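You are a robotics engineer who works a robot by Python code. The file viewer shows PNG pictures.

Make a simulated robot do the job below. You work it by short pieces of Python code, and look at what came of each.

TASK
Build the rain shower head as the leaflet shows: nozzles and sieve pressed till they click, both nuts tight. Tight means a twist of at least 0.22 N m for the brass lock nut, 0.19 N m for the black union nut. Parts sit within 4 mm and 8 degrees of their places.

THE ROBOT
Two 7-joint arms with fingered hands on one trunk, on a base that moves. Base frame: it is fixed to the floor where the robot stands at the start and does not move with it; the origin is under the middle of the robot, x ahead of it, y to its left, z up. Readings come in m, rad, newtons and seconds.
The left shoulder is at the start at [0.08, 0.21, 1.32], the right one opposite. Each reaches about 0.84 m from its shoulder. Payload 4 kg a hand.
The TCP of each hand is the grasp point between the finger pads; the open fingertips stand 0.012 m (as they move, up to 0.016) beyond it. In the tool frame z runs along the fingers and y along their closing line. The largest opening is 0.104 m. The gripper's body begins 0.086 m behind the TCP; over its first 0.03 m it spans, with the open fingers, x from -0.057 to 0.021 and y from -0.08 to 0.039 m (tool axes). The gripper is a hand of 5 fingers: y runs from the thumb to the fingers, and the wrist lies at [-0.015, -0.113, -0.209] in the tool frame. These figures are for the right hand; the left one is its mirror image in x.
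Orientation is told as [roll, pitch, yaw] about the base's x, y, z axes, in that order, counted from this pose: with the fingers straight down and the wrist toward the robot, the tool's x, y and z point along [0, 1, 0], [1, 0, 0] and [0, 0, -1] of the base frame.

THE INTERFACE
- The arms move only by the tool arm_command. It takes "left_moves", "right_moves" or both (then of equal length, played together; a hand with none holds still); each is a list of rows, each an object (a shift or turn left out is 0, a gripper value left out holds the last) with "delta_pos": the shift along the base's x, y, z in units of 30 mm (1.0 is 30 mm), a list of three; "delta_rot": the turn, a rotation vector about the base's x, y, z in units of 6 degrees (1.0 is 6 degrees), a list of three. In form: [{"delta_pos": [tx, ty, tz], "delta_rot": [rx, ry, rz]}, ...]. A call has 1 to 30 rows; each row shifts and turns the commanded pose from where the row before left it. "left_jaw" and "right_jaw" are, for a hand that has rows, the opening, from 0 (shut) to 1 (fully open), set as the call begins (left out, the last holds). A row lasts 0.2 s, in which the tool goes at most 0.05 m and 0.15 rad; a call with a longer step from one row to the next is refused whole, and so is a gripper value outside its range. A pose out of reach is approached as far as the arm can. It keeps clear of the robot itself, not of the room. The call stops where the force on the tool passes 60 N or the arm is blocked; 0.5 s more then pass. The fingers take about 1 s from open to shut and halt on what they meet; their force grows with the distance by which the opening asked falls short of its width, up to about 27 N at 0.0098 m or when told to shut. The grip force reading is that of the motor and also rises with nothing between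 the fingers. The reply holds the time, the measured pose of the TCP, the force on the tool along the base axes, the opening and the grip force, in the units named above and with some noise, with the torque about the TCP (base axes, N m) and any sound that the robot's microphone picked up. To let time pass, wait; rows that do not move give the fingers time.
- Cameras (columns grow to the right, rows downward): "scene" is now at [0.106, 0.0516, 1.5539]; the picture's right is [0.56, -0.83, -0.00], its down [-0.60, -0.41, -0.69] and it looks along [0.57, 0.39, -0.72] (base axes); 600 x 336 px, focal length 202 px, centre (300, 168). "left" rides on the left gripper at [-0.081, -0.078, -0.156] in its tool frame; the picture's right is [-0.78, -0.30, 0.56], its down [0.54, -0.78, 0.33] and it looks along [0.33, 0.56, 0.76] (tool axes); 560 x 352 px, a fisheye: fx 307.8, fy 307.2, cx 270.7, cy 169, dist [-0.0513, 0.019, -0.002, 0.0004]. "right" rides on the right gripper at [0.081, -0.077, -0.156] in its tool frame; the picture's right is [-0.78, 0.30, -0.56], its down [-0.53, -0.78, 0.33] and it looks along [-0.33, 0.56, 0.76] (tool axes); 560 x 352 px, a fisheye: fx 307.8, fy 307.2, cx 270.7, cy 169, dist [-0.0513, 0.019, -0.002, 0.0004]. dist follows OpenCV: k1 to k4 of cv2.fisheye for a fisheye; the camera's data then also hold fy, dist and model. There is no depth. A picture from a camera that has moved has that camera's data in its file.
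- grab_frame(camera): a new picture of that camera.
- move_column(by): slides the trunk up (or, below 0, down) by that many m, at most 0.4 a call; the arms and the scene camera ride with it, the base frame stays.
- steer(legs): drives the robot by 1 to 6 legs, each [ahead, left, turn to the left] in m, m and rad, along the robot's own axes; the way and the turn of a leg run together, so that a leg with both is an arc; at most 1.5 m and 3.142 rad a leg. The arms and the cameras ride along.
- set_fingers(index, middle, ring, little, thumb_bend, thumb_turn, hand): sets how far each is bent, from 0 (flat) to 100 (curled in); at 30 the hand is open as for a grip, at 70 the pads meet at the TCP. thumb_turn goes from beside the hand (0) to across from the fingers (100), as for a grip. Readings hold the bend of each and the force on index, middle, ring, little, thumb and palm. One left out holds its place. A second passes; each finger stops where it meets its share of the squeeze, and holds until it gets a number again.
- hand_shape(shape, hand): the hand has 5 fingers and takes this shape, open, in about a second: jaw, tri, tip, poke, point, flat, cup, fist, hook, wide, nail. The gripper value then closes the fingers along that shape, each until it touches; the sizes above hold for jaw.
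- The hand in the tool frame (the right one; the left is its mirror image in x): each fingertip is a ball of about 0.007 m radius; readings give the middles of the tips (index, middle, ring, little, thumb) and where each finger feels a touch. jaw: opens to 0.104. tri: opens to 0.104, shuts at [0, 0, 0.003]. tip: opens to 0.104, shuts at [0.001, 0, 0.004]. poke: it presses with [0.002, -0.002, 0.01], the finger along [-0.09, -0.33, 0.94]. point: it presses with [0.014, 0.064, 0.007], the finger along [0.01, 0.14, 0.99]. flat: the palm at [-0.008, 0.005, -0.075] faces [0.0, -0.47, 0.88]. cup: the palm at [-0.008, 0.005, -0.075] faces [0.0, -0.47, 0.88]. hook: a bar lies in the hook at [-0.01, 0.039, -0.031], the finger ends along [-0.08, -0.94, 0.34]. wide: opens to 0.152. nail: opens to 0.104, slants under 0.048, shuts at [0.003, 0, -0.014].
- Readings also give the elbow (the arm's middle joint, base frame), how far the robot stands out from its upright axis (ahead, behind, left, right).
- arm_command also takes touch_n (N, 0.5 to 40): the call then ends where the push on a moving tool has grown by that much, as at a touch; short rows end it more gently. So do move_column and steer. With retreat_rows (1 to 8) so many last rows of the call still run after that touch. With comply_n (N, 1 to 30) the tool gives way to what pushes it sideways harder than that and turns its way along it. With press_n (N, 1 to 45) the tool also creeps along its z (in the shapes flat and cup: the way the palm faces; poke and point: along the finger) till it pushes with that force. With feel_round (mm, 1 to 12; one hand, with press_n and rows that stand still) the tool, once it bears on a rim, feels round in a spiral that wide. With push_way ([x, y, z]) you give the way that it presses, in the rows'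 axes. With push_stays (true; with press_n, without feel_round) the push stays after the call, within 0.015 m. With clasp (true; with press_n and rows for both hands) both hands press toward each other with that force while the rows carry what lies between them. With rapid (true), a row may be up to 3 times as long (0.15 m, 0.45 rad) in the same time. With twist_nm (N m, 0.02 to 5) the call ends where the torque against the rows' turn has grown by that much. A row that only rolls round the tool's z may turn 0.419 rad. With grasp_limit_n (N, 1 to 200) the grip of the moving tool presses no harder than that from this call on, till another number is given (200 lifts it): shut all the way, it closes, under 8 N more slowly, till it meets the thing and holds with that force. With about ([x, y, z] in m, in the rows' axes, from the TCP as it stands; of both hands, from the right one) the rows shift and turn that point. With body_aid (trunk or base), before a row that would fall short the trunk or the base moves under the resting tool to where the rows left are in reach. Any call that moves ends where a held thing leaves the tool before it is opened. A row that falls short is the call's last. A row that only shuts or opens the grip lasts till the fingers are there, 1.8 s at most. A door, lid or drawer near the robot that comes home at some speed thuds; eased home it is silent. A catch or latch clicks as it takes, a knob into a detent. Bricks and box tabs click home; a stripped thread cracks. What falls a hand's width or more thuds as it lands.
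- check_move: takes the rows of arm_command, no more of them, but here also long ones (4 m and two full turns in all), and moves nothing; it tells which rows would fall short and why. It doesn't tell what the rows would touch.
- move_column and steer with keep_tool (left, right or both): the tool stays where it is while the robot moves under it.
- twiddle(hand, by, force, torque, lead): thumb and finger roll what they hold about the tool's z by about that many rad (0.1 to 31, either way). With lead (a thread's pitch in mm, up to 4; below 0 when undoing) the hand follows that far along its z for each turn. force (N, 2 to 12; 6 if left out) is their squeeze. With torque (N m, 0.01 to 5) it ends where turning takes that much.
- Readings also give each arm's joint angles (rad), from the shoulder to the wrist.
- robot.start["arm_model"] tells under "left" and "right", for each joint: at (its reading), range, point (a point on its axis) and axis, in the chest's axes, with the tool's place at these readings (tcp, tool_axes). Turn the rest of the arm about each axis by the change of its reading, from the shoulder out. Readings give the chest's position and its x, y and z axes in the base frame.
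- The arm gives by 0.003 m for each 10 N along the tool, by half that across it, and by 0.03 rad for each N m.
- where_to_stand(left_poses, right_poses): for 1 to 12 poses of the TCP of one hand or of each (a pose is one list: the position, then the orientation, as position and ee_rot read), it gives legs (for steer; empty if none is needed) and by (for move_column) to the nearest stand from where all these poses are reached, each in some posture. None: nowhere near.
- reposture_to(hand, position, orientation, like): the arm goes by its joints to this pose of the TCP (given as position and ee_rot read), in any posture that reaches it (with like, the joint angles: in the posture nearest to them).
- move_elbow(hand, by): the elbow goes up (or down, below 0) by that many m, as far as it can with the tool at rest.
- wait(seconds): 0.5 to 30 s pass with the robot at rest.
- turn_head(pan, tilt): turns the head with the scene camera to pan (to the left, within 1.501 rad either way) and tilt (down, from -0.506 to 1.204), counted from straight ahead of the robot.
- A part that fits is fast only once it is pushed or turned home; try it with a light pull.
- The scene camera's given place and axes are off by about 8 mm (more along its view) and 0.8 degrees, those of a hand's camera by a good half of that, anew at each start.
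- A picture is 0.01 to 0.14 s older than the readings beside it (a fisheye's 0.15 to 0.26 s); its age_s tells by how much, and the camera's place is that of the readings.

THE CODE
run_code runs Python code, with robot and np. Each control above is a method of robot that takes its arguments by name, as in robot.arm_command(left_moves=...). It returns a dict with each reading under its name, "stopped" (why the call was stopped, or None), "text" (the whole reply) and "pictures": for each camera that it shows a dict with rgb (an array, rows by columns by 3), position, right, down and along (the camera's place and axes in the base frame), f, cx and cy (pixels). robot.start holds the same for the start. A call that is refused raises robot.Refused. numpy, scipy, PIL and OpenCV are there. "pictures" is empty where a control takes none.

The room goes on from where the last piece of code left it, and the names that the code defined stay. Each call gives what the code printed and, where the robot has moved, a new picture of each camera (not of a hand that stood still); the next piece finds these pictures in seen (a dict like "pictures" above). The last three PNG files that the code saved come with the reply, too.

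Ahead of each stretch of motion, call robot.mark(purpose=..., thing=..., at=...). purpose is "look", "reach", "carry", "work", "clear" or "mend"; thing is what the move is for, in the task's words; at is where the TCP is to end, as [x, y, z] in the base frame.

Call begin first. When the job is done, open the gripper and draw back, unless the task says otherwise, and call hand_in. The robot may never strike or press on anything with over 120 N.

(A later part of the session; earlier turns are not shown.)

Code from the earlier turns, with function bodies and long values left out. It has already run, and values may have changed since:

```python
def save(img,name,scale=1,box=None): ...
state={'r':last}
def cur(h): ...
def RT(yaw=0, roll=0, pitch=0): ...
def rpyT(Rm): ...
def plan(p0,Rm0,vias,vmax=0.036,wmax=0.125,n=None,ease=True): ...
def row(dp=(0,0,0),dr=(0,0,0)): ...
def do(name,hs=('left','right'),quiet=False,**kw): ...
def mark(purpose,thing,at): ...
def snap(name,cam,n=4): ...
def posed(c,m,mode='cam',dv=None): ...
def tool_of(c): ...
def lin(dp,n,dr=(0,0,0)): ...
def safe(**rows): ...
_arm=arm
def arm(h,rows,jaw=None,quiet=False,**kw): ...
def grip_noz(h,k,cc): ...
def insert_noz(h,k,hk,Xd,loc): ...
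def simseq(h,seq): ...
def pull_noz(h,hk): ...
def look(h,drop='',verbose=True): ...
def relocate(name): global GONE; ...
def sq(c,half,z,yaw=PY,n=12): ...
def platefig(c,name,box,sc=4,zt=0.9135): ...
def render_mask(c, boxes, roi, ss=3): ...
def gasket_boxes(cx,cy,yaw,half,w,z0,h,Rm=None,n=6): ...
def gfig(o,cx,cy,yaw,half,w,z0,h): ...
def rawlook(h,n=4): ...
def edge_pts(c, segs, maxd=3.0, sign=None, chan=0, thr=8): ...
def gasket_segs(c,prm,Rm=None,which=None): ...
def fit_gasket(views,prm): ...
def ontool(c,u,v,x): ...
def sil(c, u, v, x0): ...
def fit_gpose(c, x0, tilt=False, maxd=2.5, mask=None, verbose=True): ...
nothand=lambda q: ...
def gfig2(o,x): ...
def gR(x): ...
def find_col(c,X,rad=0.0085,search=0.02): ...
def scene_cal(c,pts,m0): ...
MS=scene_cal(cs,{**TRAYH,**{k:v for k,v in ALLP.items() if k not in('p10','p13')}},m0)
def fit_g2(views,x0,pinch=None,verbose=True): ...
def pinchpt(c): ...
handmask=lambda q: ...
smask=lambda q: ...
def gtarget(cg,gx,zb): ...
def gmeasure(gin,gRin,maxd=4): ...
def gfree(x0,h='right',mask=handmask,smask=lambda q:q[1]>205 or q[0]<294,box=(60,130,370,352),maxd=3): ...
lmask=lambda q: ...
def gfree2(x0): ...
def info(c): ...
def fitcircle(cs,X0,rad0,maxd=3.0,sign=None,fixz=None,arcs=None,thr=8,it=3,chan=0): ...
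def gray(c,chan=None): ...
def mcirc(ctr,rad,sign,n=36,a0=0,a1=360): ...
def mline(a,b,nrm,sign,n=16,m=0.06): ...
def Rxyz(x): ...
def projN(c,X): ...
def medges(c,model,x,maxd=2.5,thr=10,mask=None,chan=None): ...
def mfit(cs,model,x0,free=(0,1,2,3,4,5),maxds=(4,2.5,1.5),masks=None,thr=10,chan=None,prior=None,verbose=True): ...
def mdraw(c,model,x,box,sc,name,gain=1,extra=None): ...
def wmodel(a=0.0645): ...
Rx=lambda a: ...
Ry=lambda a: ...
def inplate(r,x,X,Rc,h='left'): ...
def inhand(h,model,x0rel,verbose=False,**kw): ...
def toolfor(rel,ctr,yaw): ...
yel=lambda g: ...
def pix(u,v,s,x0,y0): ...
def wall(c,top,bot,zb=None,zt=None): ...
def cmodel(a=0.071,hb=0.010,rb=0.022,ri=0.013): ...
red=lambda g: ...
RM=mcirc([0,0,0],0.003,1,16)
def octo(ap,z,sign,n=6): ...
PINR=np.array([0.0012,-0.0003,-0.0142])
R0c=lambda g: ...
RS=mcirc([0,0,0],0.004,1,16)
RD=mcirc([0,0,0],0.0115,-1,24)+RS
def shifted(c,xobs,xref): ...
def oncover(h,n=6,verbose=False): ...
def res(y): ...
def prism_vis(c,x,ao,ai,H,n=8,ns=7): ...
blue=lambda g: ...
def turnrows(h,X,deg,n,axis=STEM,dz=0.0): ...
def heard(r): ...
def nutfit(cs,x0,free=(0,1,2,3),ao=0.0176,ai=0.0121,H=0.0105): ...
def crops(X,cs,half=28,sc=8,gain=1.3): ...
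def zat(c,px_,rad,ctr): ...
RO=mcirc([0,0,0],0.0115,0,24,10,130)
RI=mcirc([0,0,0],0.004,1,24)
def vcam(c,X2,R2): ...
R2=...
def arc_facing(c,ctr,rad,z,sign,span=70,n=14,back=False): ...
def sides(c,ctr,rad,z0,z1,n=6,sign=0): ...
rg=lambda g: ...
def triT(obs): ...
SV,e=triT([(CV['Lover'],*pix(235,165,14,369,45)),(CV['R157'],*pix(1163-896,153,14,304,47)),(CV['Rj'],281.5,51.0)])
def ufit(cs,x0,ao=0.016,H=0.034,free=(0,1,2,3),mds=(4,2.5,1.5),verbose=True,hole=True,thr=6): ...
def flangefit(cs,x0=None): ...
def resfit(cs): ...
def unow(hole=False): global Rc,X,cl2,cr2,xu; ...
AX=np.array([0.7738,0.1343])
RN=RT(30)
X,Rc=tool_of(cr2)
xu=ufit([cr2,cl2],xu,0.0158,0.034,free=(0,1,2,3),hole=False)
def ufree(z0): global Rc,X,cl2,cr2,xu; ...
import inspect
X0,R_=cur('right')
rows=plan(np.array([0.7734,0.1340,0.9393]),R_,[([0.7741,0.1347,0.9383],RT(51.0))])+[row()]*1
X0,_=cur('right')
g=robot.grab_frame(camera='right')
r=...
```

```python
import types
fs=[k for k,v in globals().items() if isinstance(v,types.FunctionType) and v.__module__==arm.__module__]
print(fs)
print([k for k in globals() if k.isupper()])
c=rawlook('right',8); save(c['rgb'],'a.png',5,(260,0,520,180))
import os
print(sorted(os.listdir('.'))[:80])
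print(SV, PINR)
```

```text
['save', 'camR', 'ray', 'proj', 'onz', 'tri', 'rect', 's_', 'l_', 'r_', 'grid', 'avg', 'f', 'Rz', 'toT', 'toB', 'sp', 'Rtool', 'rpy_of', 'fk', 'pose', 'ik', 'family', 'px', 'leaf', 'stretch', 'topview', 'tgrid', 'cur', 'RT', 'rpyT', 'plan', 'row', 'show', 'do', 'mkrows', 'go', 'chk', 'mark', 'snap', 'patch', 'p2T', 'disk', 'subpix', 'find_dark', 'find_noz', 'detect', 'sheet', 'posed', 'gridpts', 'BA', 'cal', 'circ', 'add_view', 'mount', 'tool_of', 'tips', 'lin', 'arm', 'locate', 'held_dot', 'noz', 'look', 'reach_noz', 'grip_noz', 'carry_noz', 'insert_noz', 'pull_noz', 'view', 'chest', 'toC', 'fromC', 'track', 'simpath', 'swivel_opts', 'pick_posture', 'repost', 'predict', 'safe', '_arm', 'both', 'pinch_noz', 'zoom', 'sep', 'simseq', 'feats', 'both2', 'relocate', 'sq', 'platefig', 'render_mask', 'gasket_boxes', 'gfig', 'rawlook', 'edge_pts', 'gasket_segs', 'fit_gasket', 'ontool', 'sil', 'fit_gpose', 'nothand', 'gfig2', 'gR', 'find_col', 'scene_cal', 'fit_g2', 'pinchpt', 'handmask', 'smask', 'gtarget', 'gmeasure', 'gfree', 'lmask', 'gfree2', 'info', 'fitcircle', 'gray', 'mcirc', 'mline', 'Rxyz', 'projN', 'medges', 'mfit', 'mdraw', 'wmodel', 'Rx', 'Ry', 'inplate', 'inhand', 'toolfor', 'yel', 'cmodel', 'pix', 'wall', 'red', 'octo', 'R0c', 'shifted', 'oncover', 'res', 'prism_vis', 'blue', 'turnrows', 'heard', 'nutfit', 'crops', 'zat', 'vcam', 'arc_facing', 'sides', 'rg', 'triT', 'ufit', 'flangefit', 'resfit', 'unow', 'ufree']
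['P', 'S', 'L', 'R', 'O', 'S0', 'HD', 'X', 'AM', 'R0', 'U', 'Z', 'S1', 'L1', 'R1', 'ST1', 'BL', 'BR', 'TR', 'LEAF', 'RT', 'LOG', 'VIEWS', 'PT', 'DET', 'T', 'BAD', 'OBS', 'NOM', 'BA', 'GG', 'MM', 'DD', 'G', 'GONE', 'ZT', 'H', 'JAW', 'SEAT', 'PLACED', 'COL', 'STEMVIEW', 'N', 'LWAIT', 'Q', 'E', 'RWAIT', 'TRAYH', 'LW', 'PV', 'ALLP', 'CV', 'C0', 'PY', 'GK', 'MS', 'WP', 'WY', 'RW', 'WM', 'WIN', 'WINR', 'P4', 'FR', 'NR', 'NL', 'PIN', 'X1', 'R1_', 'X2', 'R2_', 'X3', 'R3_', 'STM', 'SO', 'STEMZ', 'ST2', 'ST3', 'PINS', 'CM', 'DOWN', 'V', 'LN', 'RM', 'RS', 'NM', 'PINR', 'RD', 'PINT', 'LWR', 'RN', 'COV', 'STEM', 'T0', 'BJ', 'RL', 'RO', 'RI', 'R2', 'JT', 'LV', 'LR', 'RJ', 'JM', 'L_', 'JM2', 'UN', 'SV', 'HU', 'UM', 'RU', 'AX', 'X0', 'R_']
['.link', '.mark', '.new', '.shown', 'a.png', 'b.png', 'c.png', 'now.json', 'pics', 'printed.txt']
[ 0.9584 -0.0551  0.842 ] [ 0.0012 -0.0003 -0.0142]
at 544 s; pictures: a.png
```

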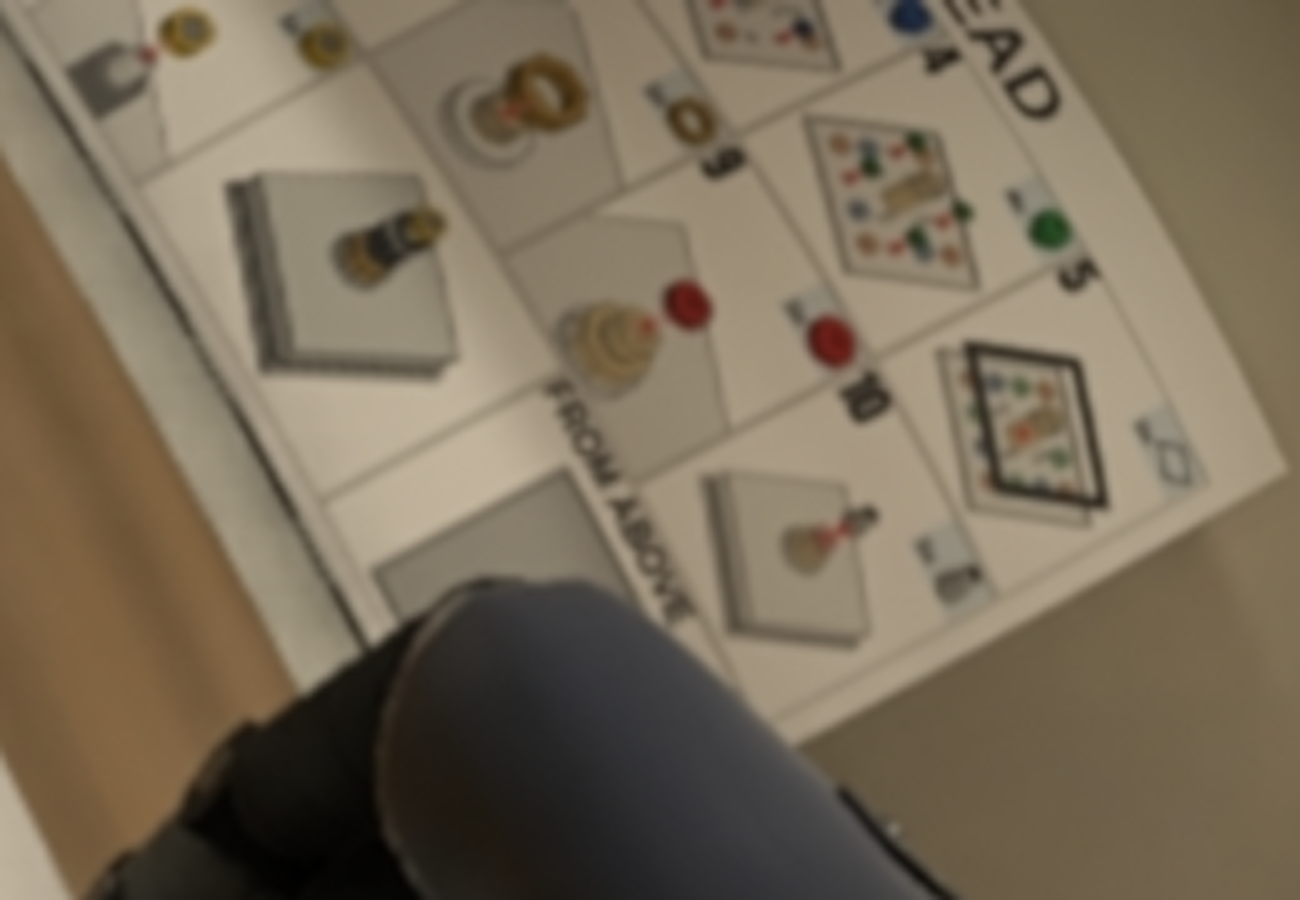

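```python
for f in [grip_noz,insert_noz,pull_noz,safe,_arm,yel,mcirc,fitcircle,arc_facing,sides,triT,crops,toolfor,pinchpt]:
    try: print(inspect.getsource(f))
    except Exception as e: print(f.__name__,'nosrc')
print(RO,RI,R2,RD,RS,RN,RM if not isinstance(RM,list) else len(RM))
for yaw in (0,15,30,45):
    print('yaw',yaw)
    simseq('right',[([0.7743,0.1356,0.985],RT(35)),([0.93,-0.03,0.93],RT(yaw)),([0.958,-0.055,0.825],RT(yaw)),([0.94,-0.03,0.96],RT(yaw)),([0.7745,0.134,0.97],RT(30))])
```

```text
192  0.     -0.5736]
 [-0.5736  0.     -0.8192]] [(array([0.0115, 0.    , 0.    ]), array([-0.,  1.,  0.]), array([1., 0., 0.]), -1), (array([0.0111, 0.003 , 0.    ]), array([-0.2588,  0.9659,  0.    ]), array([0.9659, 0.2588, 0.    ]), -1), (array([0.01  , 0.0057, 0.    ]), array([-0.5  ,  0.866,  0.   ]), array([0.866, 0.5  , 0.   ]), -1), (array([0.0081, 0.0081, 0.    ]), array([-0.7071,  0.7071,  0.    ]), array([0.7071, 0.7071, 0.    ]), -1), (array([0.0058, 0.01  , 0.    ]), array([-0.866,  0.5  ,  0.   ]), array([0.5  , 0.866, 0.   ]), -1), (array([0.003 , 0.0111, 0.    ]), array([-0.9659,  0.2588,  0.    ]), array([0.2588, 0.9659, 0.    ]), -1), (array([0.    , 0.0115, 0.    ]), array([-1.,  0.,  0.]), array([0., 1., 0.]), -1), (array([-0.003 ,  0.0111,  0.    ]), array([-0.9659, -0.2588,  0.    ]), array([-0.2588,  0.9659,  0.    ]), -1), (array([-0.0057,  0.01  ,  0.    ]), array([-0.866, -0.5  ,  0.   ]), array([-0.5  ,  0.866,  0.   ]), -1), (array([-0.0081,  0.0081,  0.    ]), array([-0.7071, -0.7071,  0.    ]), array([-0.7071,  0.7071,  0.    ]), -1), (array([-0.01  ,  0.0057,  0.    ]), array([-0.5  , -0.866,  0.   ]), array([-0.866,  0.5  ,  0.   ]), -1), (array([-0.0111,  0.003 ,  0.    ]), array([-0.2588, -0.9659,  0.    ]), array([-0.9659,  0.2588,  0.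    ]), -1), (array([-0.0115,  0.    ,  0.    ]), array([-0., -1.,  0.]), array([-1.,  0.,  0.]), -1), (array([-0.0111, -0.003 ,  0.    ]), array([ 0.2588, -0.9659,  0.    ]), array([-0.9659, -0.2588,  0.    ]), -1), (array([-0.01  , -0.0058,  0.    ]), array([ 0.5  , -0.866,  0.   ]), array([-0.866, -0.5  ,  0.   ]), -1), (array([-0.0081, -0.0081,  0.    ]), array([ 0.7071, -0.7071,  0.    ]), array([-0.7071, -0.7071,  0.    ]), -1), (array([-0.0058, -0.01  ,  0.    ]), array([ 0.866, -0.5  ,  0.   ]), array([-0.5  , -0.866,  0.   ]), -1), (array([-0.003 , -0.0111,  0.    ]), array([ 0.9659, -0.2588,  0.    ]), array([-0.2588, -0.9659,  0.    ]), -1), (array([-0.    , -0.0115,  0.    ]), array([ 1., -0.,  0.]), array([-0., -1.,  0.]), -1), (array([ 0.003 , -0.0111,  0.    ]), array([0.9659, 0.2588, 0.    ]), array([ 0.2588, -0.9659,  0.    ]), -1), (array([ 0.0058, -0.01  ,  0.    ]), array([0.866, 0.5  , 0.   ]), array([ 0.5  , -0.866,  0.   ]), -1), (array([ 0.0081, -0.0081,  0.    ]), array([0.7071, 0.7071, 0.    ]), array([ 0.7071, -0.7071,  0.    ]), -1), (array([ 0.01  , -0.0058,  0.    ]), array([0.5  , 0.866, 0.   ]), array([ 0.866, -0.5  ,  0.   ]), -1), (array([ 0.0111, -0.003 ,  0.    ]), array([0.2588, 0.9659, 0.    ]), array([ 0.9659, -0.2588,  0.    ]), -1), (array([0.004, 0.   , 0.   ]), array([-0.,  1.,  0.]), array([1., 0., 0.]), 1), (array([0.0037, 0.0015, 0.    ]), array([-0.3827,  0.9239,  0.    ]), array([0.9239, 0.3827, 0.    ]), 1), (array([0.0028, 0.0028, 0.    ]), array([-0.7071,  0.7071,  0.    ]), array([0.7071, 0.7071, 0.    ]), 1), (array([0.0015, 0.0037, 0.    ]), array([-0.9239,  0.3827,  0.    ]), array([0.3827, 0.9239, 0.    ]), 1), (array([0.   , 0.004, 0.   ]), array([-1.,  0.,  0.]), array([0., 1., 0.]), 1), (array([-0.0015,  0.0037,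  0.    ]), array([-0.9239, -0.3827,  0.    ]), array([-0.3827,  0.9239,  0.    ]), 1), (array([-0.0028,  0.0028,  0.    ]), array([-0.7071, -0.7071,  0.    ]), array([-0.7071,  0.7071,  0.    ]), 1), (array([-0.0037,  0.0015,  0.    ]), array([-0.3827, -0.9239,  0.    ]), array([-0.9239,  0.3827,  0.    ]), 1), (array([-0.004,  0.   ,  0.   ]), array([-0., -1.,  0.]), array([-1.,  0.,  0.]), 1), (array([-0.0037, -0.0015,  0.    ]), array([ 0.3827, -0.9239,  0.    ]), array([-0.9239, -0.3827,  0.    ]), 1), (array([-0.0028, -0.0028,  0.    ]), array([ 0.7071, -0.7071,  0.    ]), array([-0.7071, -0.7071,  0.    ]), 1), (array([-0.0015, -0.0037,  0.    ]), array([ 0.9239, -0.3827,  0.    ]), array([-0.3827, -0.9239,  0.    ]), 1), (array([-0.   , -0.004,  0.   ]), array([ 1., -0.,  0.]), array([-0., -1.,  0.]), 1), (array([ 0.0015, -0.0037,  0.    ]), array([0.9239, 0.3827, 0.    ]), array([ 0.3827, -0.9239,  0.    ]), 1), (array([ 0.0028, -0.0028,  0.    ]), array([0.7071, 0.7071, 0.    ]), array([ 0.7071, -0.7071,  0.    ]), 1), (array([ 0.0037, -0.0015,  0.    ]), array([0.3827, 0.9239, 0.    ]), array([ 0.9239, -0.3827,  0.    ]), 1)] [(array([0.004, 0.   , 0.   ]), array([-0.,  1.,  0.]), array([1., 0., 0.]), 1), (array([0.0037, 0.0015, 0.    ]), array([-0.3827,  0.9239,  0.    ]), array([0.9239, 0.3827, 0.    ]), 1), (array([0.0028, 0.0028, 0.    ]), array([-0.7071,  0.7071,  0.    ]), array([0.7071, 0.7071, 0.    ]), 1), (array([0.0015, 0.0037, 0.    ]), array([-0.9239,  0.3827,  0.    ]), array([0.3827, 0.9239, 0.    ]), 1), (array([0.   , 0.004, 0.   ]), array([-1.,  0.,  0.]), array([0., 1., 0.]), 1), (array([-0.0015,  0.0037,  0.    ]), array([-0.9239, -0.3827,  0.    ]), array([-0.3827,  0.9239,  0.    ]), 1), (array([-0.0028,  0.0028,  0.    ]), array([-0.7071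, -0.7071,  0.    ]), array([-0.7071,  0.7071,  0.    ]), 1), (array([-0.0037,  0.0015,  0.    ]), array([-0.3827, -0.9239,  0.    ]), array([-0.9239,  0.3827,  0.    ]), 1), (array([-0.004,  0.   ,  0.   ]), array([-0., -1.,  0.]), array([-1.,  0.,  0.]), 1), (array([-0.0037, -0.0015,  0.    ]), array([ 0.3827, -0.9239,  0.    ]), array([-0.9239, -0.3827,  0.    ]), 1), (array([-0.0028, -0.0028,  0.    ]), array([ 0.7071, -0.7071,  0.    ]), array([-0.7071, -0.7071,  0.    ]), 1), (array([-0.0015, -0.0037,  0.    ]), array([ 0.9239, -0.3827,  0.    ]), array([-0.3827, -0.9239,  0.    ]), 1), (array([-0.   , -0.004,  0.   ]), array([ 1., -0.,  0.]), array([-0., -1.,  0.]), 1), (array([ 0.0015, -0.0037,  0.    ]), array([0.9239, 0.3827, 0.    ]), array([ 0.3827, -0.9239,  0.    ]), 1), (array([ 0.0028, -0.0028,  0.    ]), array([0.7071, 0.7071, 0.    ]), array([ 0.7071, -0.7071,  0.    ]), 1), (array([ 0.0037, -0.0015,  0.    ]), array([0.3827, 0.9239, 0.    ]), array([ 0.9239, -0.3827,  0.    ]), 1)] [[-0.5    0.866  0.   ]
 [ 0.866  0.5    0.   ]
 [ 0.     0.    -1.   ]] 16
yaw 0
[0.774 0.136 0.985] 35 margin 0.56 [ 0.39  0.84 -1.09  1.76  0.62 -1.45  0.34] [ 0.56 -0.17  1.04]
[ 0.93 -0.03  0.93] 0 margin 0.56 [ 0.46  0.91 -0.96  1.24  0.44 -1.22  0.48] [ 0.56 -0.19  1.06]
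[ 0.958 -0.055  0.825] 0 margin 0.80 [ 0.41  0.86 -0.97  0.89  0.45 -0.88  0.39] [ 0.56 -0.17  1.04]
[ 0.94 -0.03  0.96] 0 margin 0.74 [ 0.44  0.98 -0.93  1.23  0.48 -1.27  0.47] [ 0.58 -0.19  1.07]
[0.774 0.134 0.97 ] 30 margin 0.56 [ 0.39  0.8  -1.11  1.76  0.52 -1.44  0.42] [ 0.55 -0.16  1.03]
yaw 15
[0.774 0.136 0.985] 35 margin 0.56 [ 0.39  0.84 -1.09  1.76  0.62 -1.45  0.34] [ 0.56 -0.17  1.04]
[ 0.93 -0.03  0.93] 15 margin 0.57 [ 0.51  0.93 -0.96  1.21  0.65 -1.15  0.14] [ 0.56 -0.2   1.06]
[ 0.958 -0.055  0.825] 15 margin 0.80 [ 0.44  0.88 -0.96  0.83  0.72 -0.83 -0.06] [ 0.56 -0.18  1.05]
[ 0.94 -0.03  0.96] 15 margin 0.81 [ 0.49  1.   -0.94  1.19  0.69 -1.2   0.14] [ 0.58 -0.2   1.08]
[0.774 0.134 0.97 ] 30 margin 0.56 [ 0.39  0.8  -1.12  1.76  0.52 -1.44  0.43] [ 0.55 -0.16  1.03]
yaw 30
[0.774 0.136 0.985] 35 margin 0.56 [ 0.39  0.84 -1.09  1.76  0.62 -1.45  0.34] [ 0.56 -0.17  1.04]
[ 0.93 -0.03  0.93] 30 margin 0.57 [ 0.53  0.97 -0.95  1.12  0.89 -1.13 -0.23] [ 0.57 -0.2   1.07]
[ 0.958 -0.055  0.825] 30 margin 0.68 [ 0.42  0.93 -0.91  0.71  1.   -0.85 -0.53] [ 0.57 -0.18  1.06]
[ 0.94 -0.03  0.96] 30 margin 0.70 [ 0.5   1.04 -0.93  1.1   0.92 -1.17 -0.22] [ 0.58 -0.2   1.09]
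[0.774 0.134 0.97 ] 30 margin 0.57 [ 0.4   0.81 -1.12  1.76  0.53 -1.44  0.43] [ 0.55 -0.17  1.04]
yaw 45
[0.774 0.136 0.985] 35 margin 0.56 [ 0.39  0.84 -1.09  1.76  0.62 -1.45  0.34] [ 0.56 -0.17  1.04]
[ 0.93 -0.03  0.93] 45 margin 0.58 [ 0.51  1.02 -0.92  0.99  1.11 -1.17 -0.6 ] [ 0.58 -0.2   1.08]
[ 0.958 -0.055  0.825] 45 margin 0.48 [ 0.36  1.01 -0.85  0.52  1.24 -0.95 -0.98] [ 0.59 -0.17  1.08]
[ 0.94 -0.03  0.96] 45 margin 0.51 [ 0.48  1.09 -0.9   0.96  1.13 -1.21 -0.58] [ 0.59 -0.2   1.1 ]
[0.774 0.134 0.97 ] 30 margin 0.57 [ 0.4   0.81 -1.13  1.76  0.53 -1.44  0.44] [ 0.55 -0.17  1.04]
at 544 s; pictures: none, as the robot has not moved
```

```python
X0,R_=cur('right')
mark('clear','black union nut',[X0[0],X0[1],0.985])
r=arm('right',[row(),row((0,0,0.001)),row((0,0,0.005)),row((0,0,0.014)),row((0,0,0.024))],jaw=0.44)
print(heard(r))
mark('reach','yellow sieve',[SV[0],SV[1],0.826])
X1_,R1c=cur('right')
rows=plan(X1_,R1c,[([0.81,0.10,0.992],RT(32)),([0.92,-0.025,0.945],RT(20)),([SV[0]-0.001,SV[1],0.872],RT(15))])+[row()]
r=arm('right',rows)
r=do('hand_shape',hs=['right'],shape='nail',hand='right')
cv1=rawlook('right',8); cs=posed(snap('S21','scene'),MS)
save(crops(SV,[cv1],half=40,sc=10),'a.png')
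cl=rawlook('left',6); save(cl['rgb'],'b.png',7,(400,10,530,150))
```

```text
t=546.1  
  R [0.7753 0.1363 0.9825] [-0.   0.1 36.8] F [ 0.6 -0.1  0.8] T [ 0.05 -0.02  0.03] w 0.0459 g 0.0 elb [ 0.56 -0.17  1.04] q [ 0.4   0.83 -1.09  1.77  0.63 -1.44  0.3 ]
[]
t=548.8  
  R [ 0.9556 -0.0566  0.8713] [ 0.2 -0.5 15.3] F [-0.3  0.   0. ] T [ 0.01 -0.03  0.  ] w 0.0459 g 0.0 elb [ 0.56 -0.19  1.05] q [ 0.48  0.89 -0.92  0.98  0.69 -0.96 -0.03]
t=549.7  
  R [ 0.9556 -0.0566  0.8714] [ 0.2 -0.5 15.3] F [ 0.5 -0.9 -0.1] T [ 0.02 -0.04  0.  ] w 0.0921 g 0.1 elb [ 0.56 -0.19  1.05] q [ 0.48  0.89 -0.92  0.98  0.69 -0.96 -0.03]
[207 188] [0.858 0.001 1.029]
at 551 s; pictures: scene, right, a.png, b.png
```

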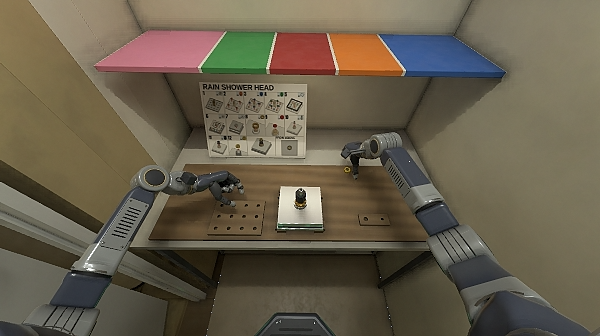

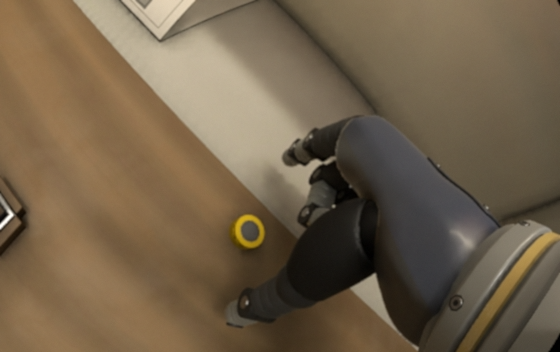

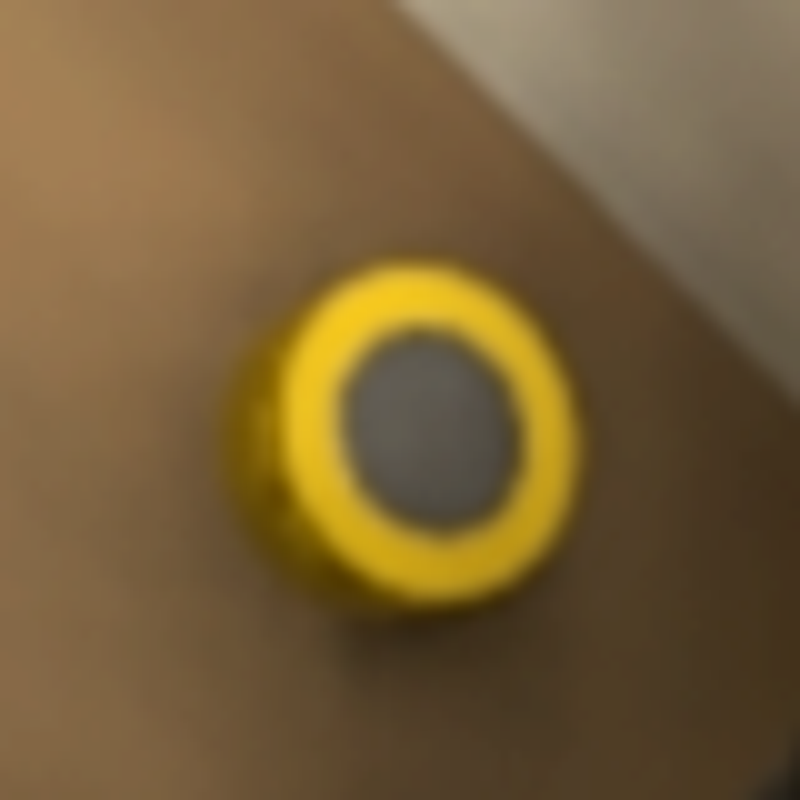

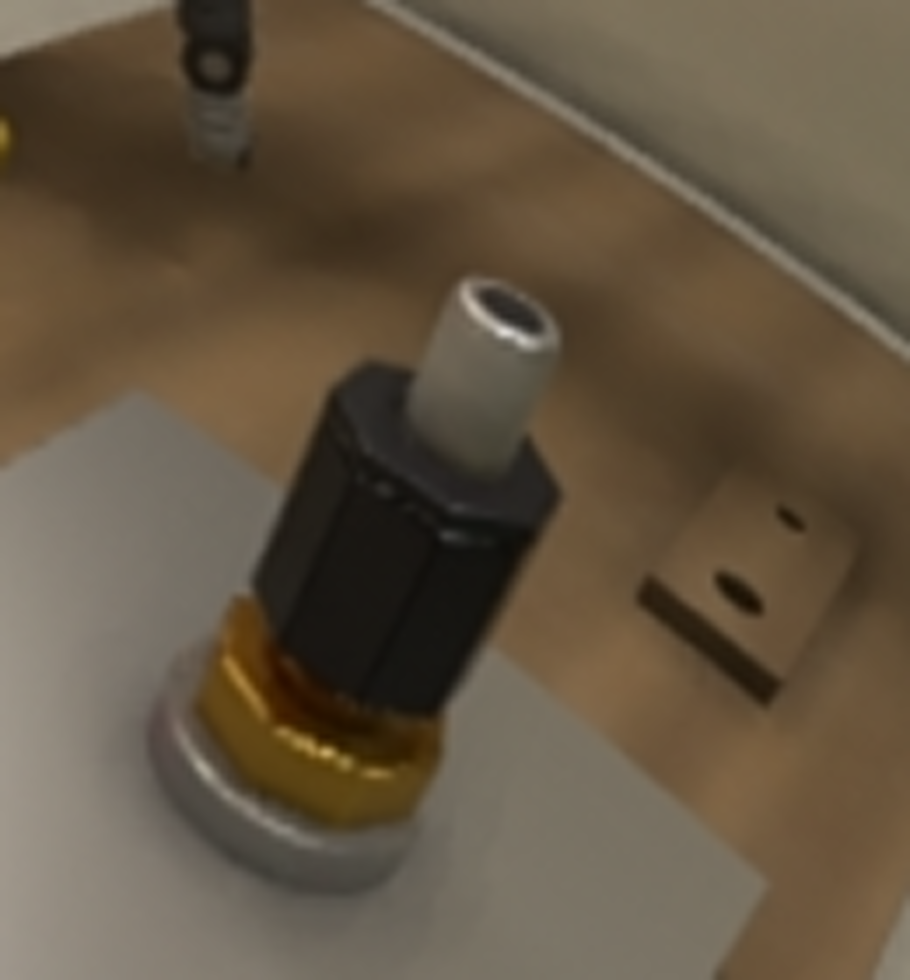

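```python
x1,n1,m1=fitcircle([cv1],[SV[0],SV[1],0.842],0.0125,maxd=5,sign=-1,fixz=0.842,chan=yel,thr=15); print(x1,n1,m1)
x2,n2,m2=fitcircle([cv1],x1[:3],0.0075,maxd=3,sign=1,fixz=0.842,chan=yel,thr=15); print(x2,n2,m2)
rS=x1[3]
# height: bottom arc facing the camera on the mat
sat=lambda g: (g[...,0]-g[...,2])/(g[...,0]+g[...,2]+5)*200
for H_ in (0.008,0.010,0.012):
    zt=0.8324+H_
    xa,_,_=fitcircle([cv1],[x1[0],x1[1],zt],rS,maxd=4,sign=-1,fixz=zt,chan=yel,thr=15)
    mo=arc_facing(cv1,xa,xa[3],0,-1,span=55,n=12)
    xb=mfit([cv1],mo,[xa[0],xa[1],0.8324,0,0,0],free=(2,),maxds=(3,2),chan=sat,thr=4,verbose=False)
    print(H_,xa,'bottom z',xb[2],len(state['obs']))
SM=mcirc([0,0,0],rS,-1,32)+mcirc([0,0,0],x2[3],1,20)
mdraw(cv1,SM+arc_facing(cv1,x1,rS,-0.0096,-1),np.array([*x1[:3],0,0,0]),(215,195,285,265),12,'a.png',gain=1.4)
save(crops(x1[:3],[cl,cs],half=20,sc=14),'b.png')
print(tool_of(cv1)[0])
```

```text
[ 0.9583 -0.0572  0.842   0.0121] 72 0.10819452480833192
[ 0.9585 -0.0573  0.842   0.0078] 72 0.0731909710628372
0.008 [ 0.9591 -0.0577  0.8404  0.0122] bottom z 0.8321232158332257 12
0.01 [ 0.9581 -0.0571  0.8424  0.0121] bottom z 0.834205050819745 12
0.012 [ 0.957  -0.0565  0.8444  0.0119] bottom z 0.8362903743508572 12
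[374   7] [0.719 0.385 1.073]
[327 149] [0.419 0.133 1.466]
[ 0.9556 -0.0566  0.8714]
at 551 s; pictures: a.png, b.png
```

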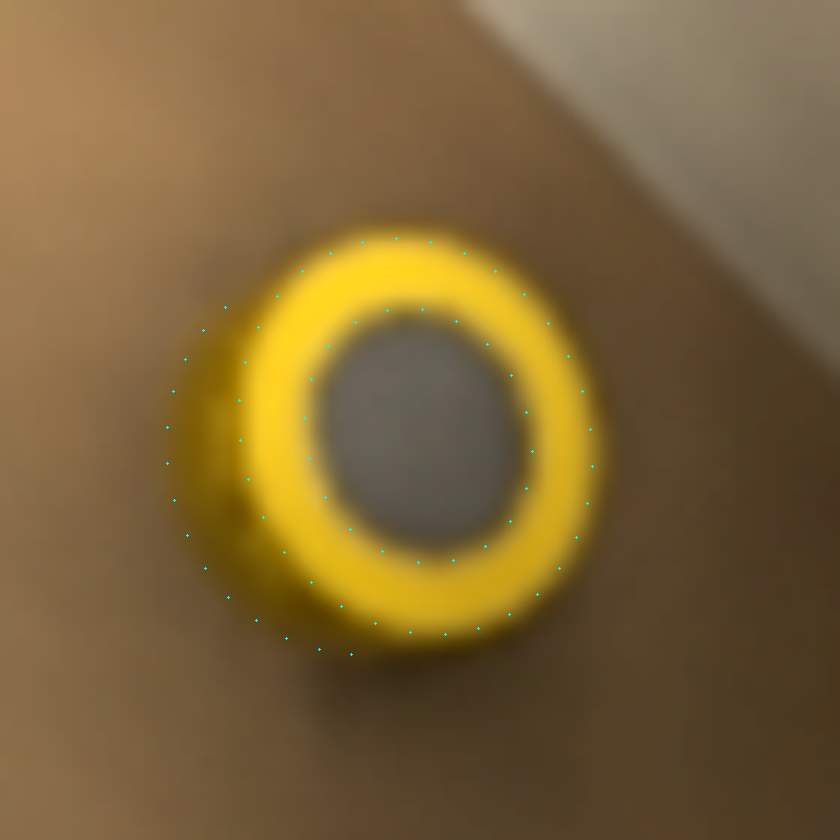

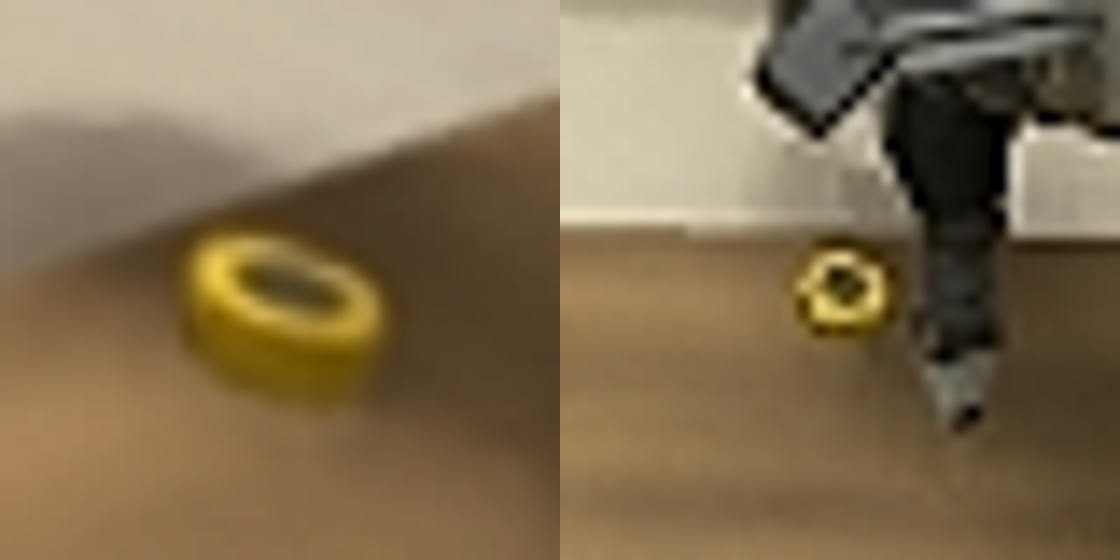

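```python
SV=np.array([0.9587,-0.0574,0.8412]); RSV=RT(15)
X0,R_=cur('right')
tgt=np.array([*(SV-RSV@PINR)[:2],0.8305])
rows=plan(X0,R_,[(tgt+[0,0,0.02],RSV),(tgt,RSV)],n=6)+[row()]*2
r=arm('right',rows,jaw=0.36)
cv2_=rawlook('right',8); X,Rc=tool_of(cv2_)
xs=mfit([cv2_],SM,[*SV,0,0,0],free=(0,1),maxds=(4,2),chan=yel,thr=15)
print('both',mfit([cv1,cv2_],SM,[*SV,0,0,0],free=(0,1,2),maxds=(4,2),chan=yel,thr=15))
inplate(r,xs,X,Rc,'right'); print(r['right_fingertips'])
mdraw(cv2_,SM,xs,(225,175,335,285),8,'a.png',gain=1.4)
```

```text
t=555.6  
  R [ 0.96   -0.0586  0.8298] [-0.1  0.3 14.8] F [-0.1 -0.1 -0.2] T [-0.03 -0.01 -0.01] w 0.0377 g 0.0 elb [ 0.56 -0.18  1.04] q [ 0.44  0.87 -0.92  0.86  0.69 -0.86 -0.07]
mfit n 50 med 0.13 [ 0.96   -0.057   0.8412] [0. 0. 0.]
mfit n 102 med 0.49 [ 0.9579 -0.0567  0.8432] [0. 0. 0.]
both [ 0.9579 -0.0567  0.8432  0.      0.      0.    ]
 tips [array([25.4,  7.8,  1.6]), array([ -0.9, -11.2,  35.9]), array([-26.9,  -7.7,   4.4])]  touch []
[[0.0026, 0.0269, -0.0132], [-0.009, -0.0036, -0.0473], [-0.0251, -0.0071, -0.055], [-0.0362, -0.0073, -0.0627], [0.001, -0.0276, -0.0156]]
at 556 s; pictures: scene, right, a.png
```

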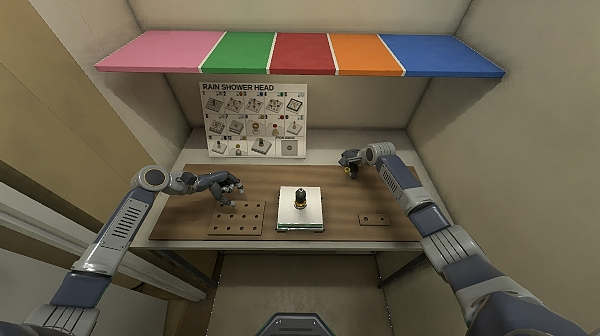

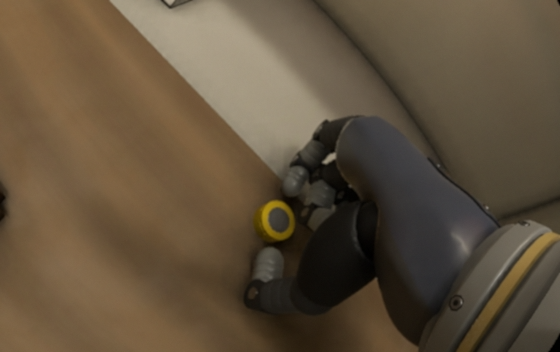

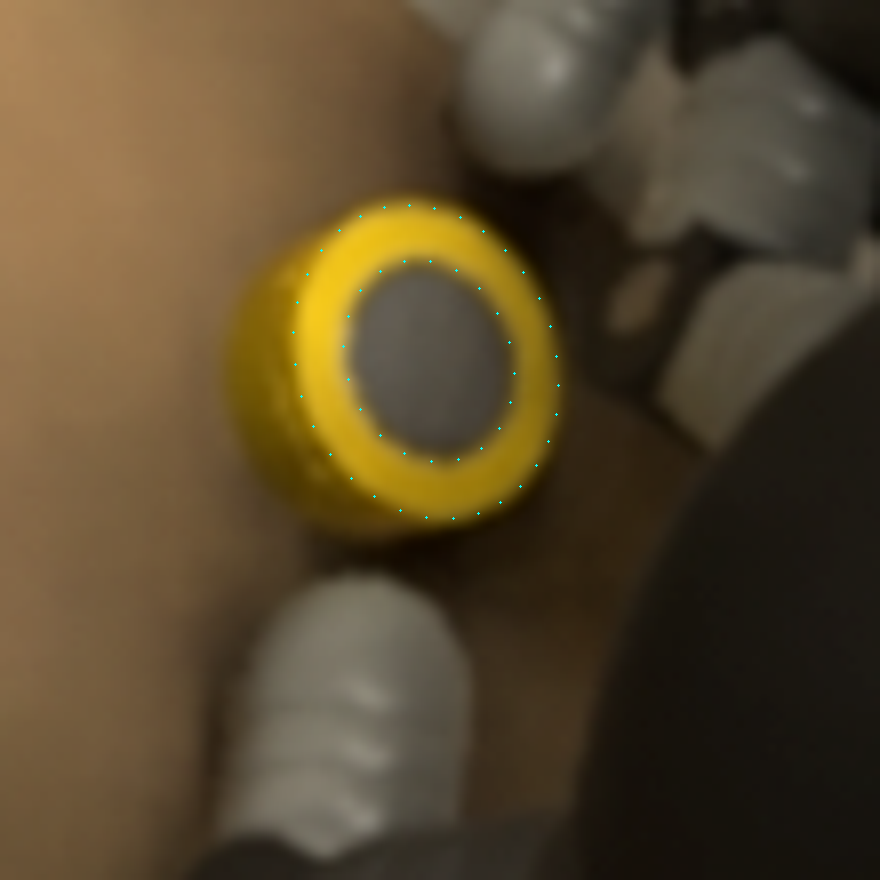

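```python
r=arm('right',[row((0.0005,0.0002,-0.003))]+[row()]*2,press_n=3)
print(r['right_touch'] if 'right_touch' in r else None, r.get('right_mean force'))
r=arm('right',[row()]*7,jaw=0,grasp_limit_n=7,press_n=3)
print(r['right_finger forces'],r.get('right_touch'),r['right_fingertips'])
cv3=rawlook('right',8); X,Rc=tool_of(cv3)
xs=mfit([cv3],SM,[*SV,0,0,0],free=(0,1),maxds=(5,2),chan=yel,thr=15)
inplate(r,xs,X,Rc,'right')
mdraw(cv3,SM,xs,(225,175,335,285),8,'a.png',gain=1.4)
```

```text
t=556.3  
  R [ 0.9605 -0.0575  0.8252] [-0.1  0.3 14.8] F [ 0.3 -0.   2.7] T [ 0.04 -0.08  0.03] w 0.0378 g 0.0 elb [ 0.56 -0.17  1.05] q [ 0.43  0.87 -0.92  0.84  0.7  -0.84 -0.08]
[[0.0047, 0.0219, -0.0055], None, None, None, None] [0.23, -0.03, 1.19]
t=558.9  
  R [ 0.9603 -0.058   0.8252] [-0.1  0.3 14.8] F [1.7 0.1 2.3] T [ 0.06 -0.05 -0.03] w 0.018 g 7.1 elb [ 0.56 -0.17  1.05] q [ 0.43  0.87 -0.92  0.84  0.7  -0.84 -0.08]
[10.9, 0.0, 0.2, 0.0, 7.3, 0.1] [[0.0027, 0.0128, -0.0112], None, None, None, [0.0017, -0.0116, -0.0165]] [[0.0027, 0.015, -0.0146], [-0.0096, -0.0035, -0.0588], [-0.0251, -0.0051, -0.0652], [-0.0361, -0.0061, -0.0698], [0.0031, -0.0177, -0.0146]]
mfit n 41 med 0.36 [ 0.9615 -0.0574  0.8412] [0. 0. 0.]
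 tips [array([12.7,  5.9, -1.5]), array([ -1.9, -10.6,  42.8]), array([-19. ,  -2.1,  -1.3])]  touch [array([10.5,  5.4, -4.9]), None, None, None, array([-12.8,  -1.8,   0.6])]
at 559 s; pictures: scene, right, a.png
```

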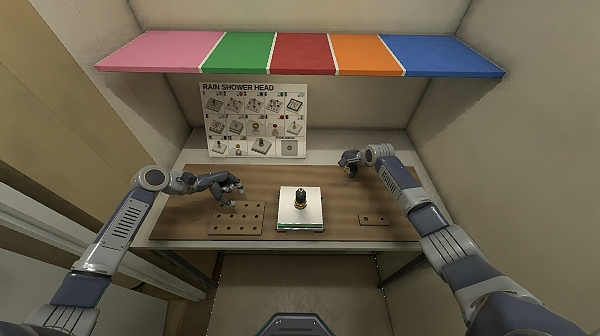

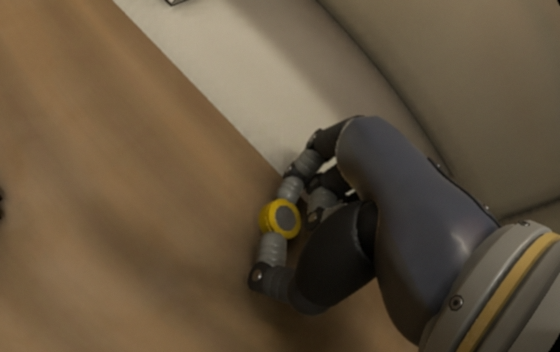

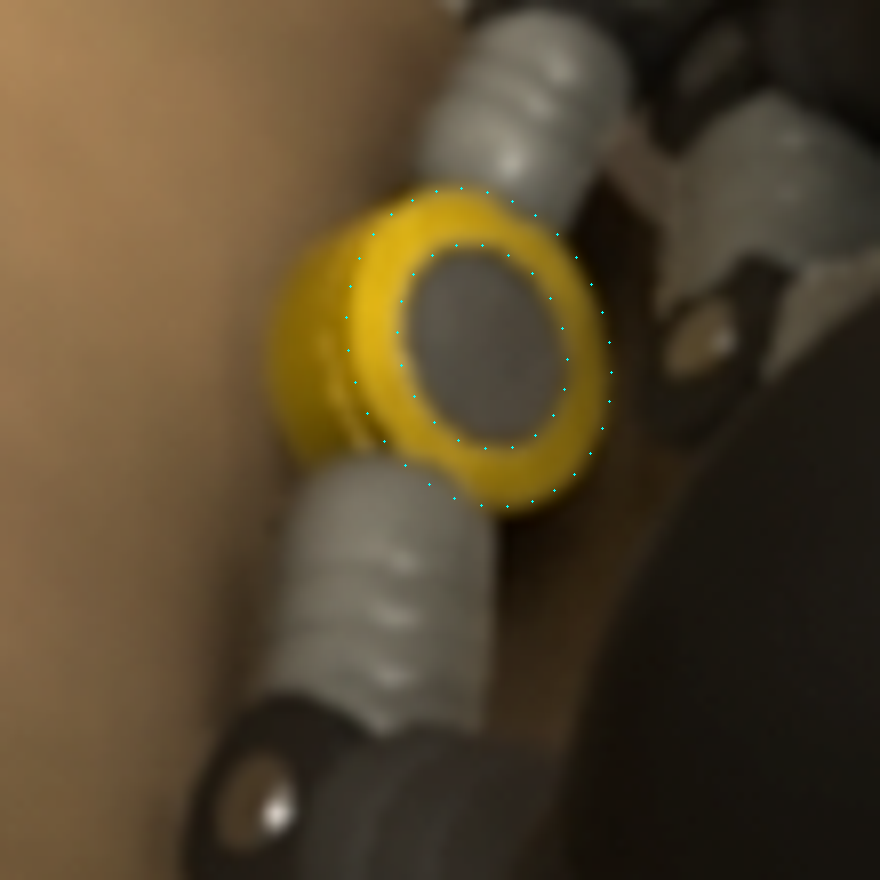

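```python
cl=rawlook('left',8)
m3=np.ones(cv3['rgb'].shape[:2],bool); m3[229:,255:287]=False
for z in (0.8412,0.843):
    xs=mfit([cv3],SM,[xs[0],xs[1],z,0,0,0],free=(0,1,2,4,5),maxds=(3,2,1.5),chan=yel,thr=15,masks=[m3])
    print(Rxyz(xs)[:,2], np.degrees(np.arccos(Rxyz(xs)[2,2])))
x0_=mfit([cv2_],SM,[0.96,-0.057,0.8412,0,0,0],free=(0,1,2,4,5),maxds=(3,2,1.5),chan=yel,thr=15); print('before',Rxyz(x0_)[:,2])
x0_=mfit([cv1],SM,[0.9587,-0.0574,0.8412,0,0,0],free=(0,1,2,4,5),maxds=(3,2,1.5),chan=yel,thr=15); print('before',Rxyz(x0_)[:,2])
inplate(r,xs,X,Rc,'right')
mdraw(cv3,SM+arc_facing(cv3,xs,rS,-0.009,-1),xs,(245,185,315,255),12,'a.png',gain=1.4)
save(crops(xs[:3],[cl],half=24,sc=16,gain=1.6),'b.png')
```

```text
mfit n 36 med 0.16 [ 0.9608 -0.057   0.8423] [ 0.   -0.54  4.41]
[0.0769 0.0094 0.997 ] 4.444144491194936
mfit n 36 med 0.16 [ 0.9608 -0.057   0.8423] [ 0.   -0.54  4.41]
[0.0768 0.0094 0.997 ] 4.438833067221753
mfit n 50 med 0.13 [ 0.9593 -0.0566  0.8423] [ 0.    1.12 -0.38]
before [-0.0065 -0.0196  0.9998]
mfit n 52 med 0.11 [ 0.9586 -0.0574  0.8415] [ 0.    0.67 -0.93]
before [-0.0163 -0.0118  0.9998]
 tips [array([13.6,  5.5, -1.5]), array([ -4.3, -11.4,  41.4]), array([-18.1,  -2.5,  -3.9])]  touch [array([11.7,  4.9, -5.1]), None, None, None, array([-12. ,  -2.3,  -1.5])]
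[368   2] [0.718 0.385 1.073]
at 559 s; pictures: a.png, b.png
```

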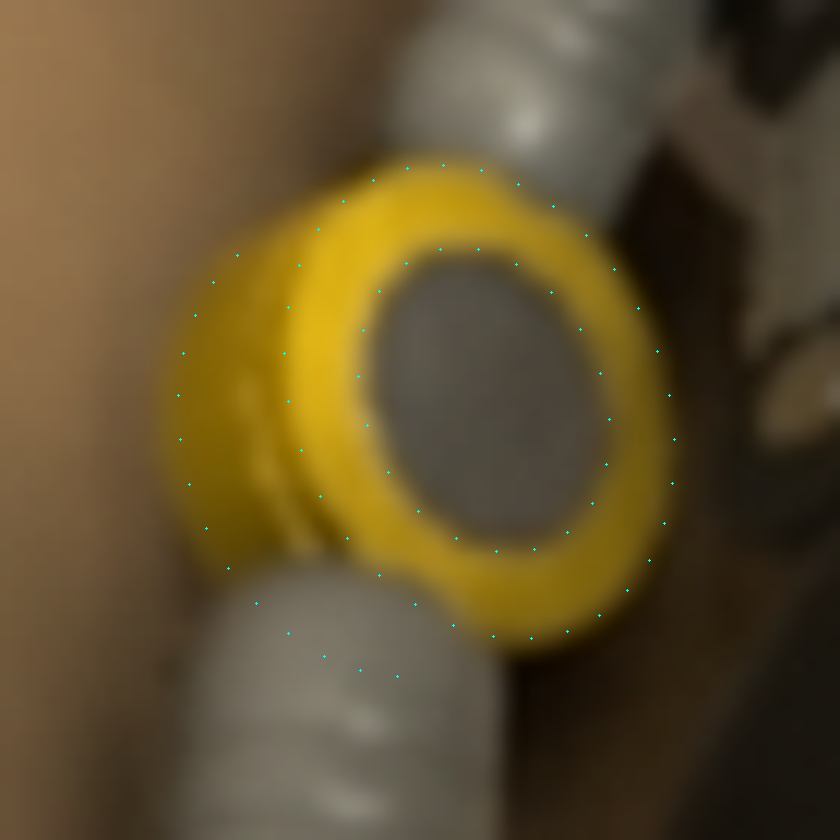

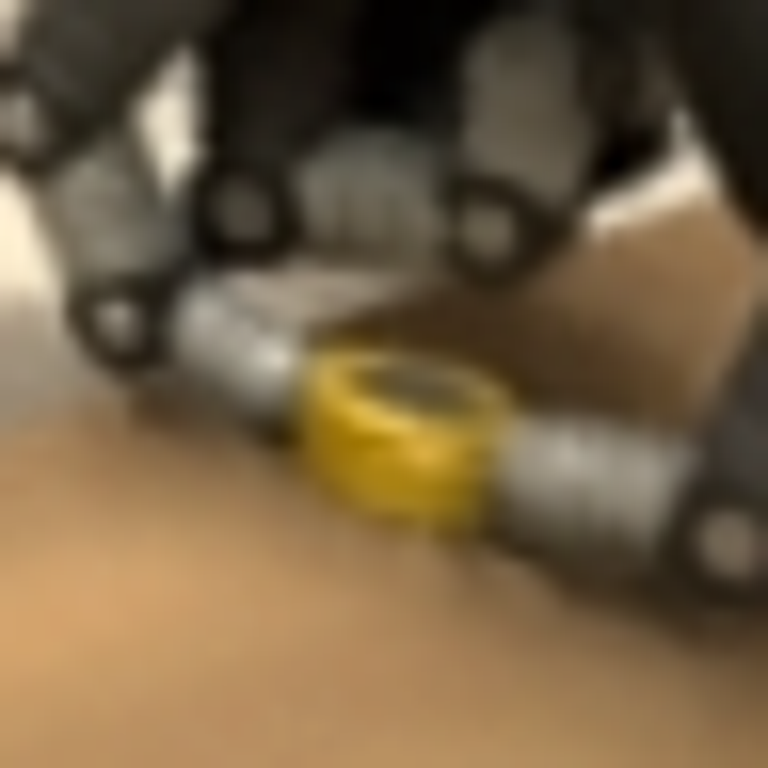

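```python
relS=(Rc.T@(xs[:3]-X),Rc.T@Rxyz(xs)); print(relS[0])
NECK=np.array([0.7745,0.134,0.9594])
Xt,Rt=toolfor(relS,NECK+[0,0,0.024],15); print(Xt,rpyT(Rt))
mark('carry','yellow sieve',Xt-[0,0,0.02])
X0,R_=cur('right')
r=arm('right',lin([0,0,0.024],3))
print(r['right_finger forces'],r['right_grip_width'],r['stopped'])
if r['stopped'] is None and r['right_grip_width']>0.012:
    X0,R_=cur('right')
    rows=plan(X0,R_,[([0.93,-0.03,0.925],RT(18)),([0.83,0.075,0.982],RT(26)),(Xt,Rt)],vmax=0.033)+[row()]*3
    r=arm('right',rows)
    print(r['right_finger forces'],r.get('right_touch'))
    cr2,sh=oncover('right',8); cl2,sh2=oncover('left',8); X,Rc=tool_of(cr2); print(sh,sh2,X)
    save(np.hstack([crops(NECK+[0,0,0.01],[cr2],half=45,sc=8),crops(NECK+[0,0,0.01],[cl2],half=45,sc=8)]),'a.png')
```

```text
[ 0.0008  0.0006 -0.0171]
[0.7755 0.1334 0.9663] [-0.7211 -4.1108 29.8391]
t=559.9  
  R [ 0.9595 -0.0575  0.8478] [-0.2  0.5 14.8] F [0.4 0.2 0.8] T [-0.02 -0.01 -0.02] w 0.0179 g 7.0 elb [ 0.56 -0.18  1.05] q [ 0.45  0.88 -0.91  0.9   0.68 -0.91 -0.05]
[6.9, 0.0, 0.0, 0.1, 6.8, 0.0] 0.0179 None
t=563.1  
  R [0.7753 0.1337 0.9671] [-0.7 -4.1 29.8] F [-0.3  0.7  0.5] T [ 0.01  0.02 -0.01] w 0.0179 g 7.3 elb [ 0.53 -0.16  1.02] q [ 0.42  0.69 -1.1   1.83  0.41 -1.4   0.38]
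[7.3, 0.0, 0.0, 0.0, 7.2, 0.0] [[0.0025, 0.011, -0.0128], None, None, None, [0.0016, -0.0117, -0.0158]]
[-0.0004  0.0007 -0.0002] [ 0.001   0.0013 -0.0022] [0.7749 0.1344 0.9669]
[227 179] [0.656 0.162 1.118]
[430   0] [0.719 0.386 1.071]
at 563 s; pictures: scene, right, a.png
```

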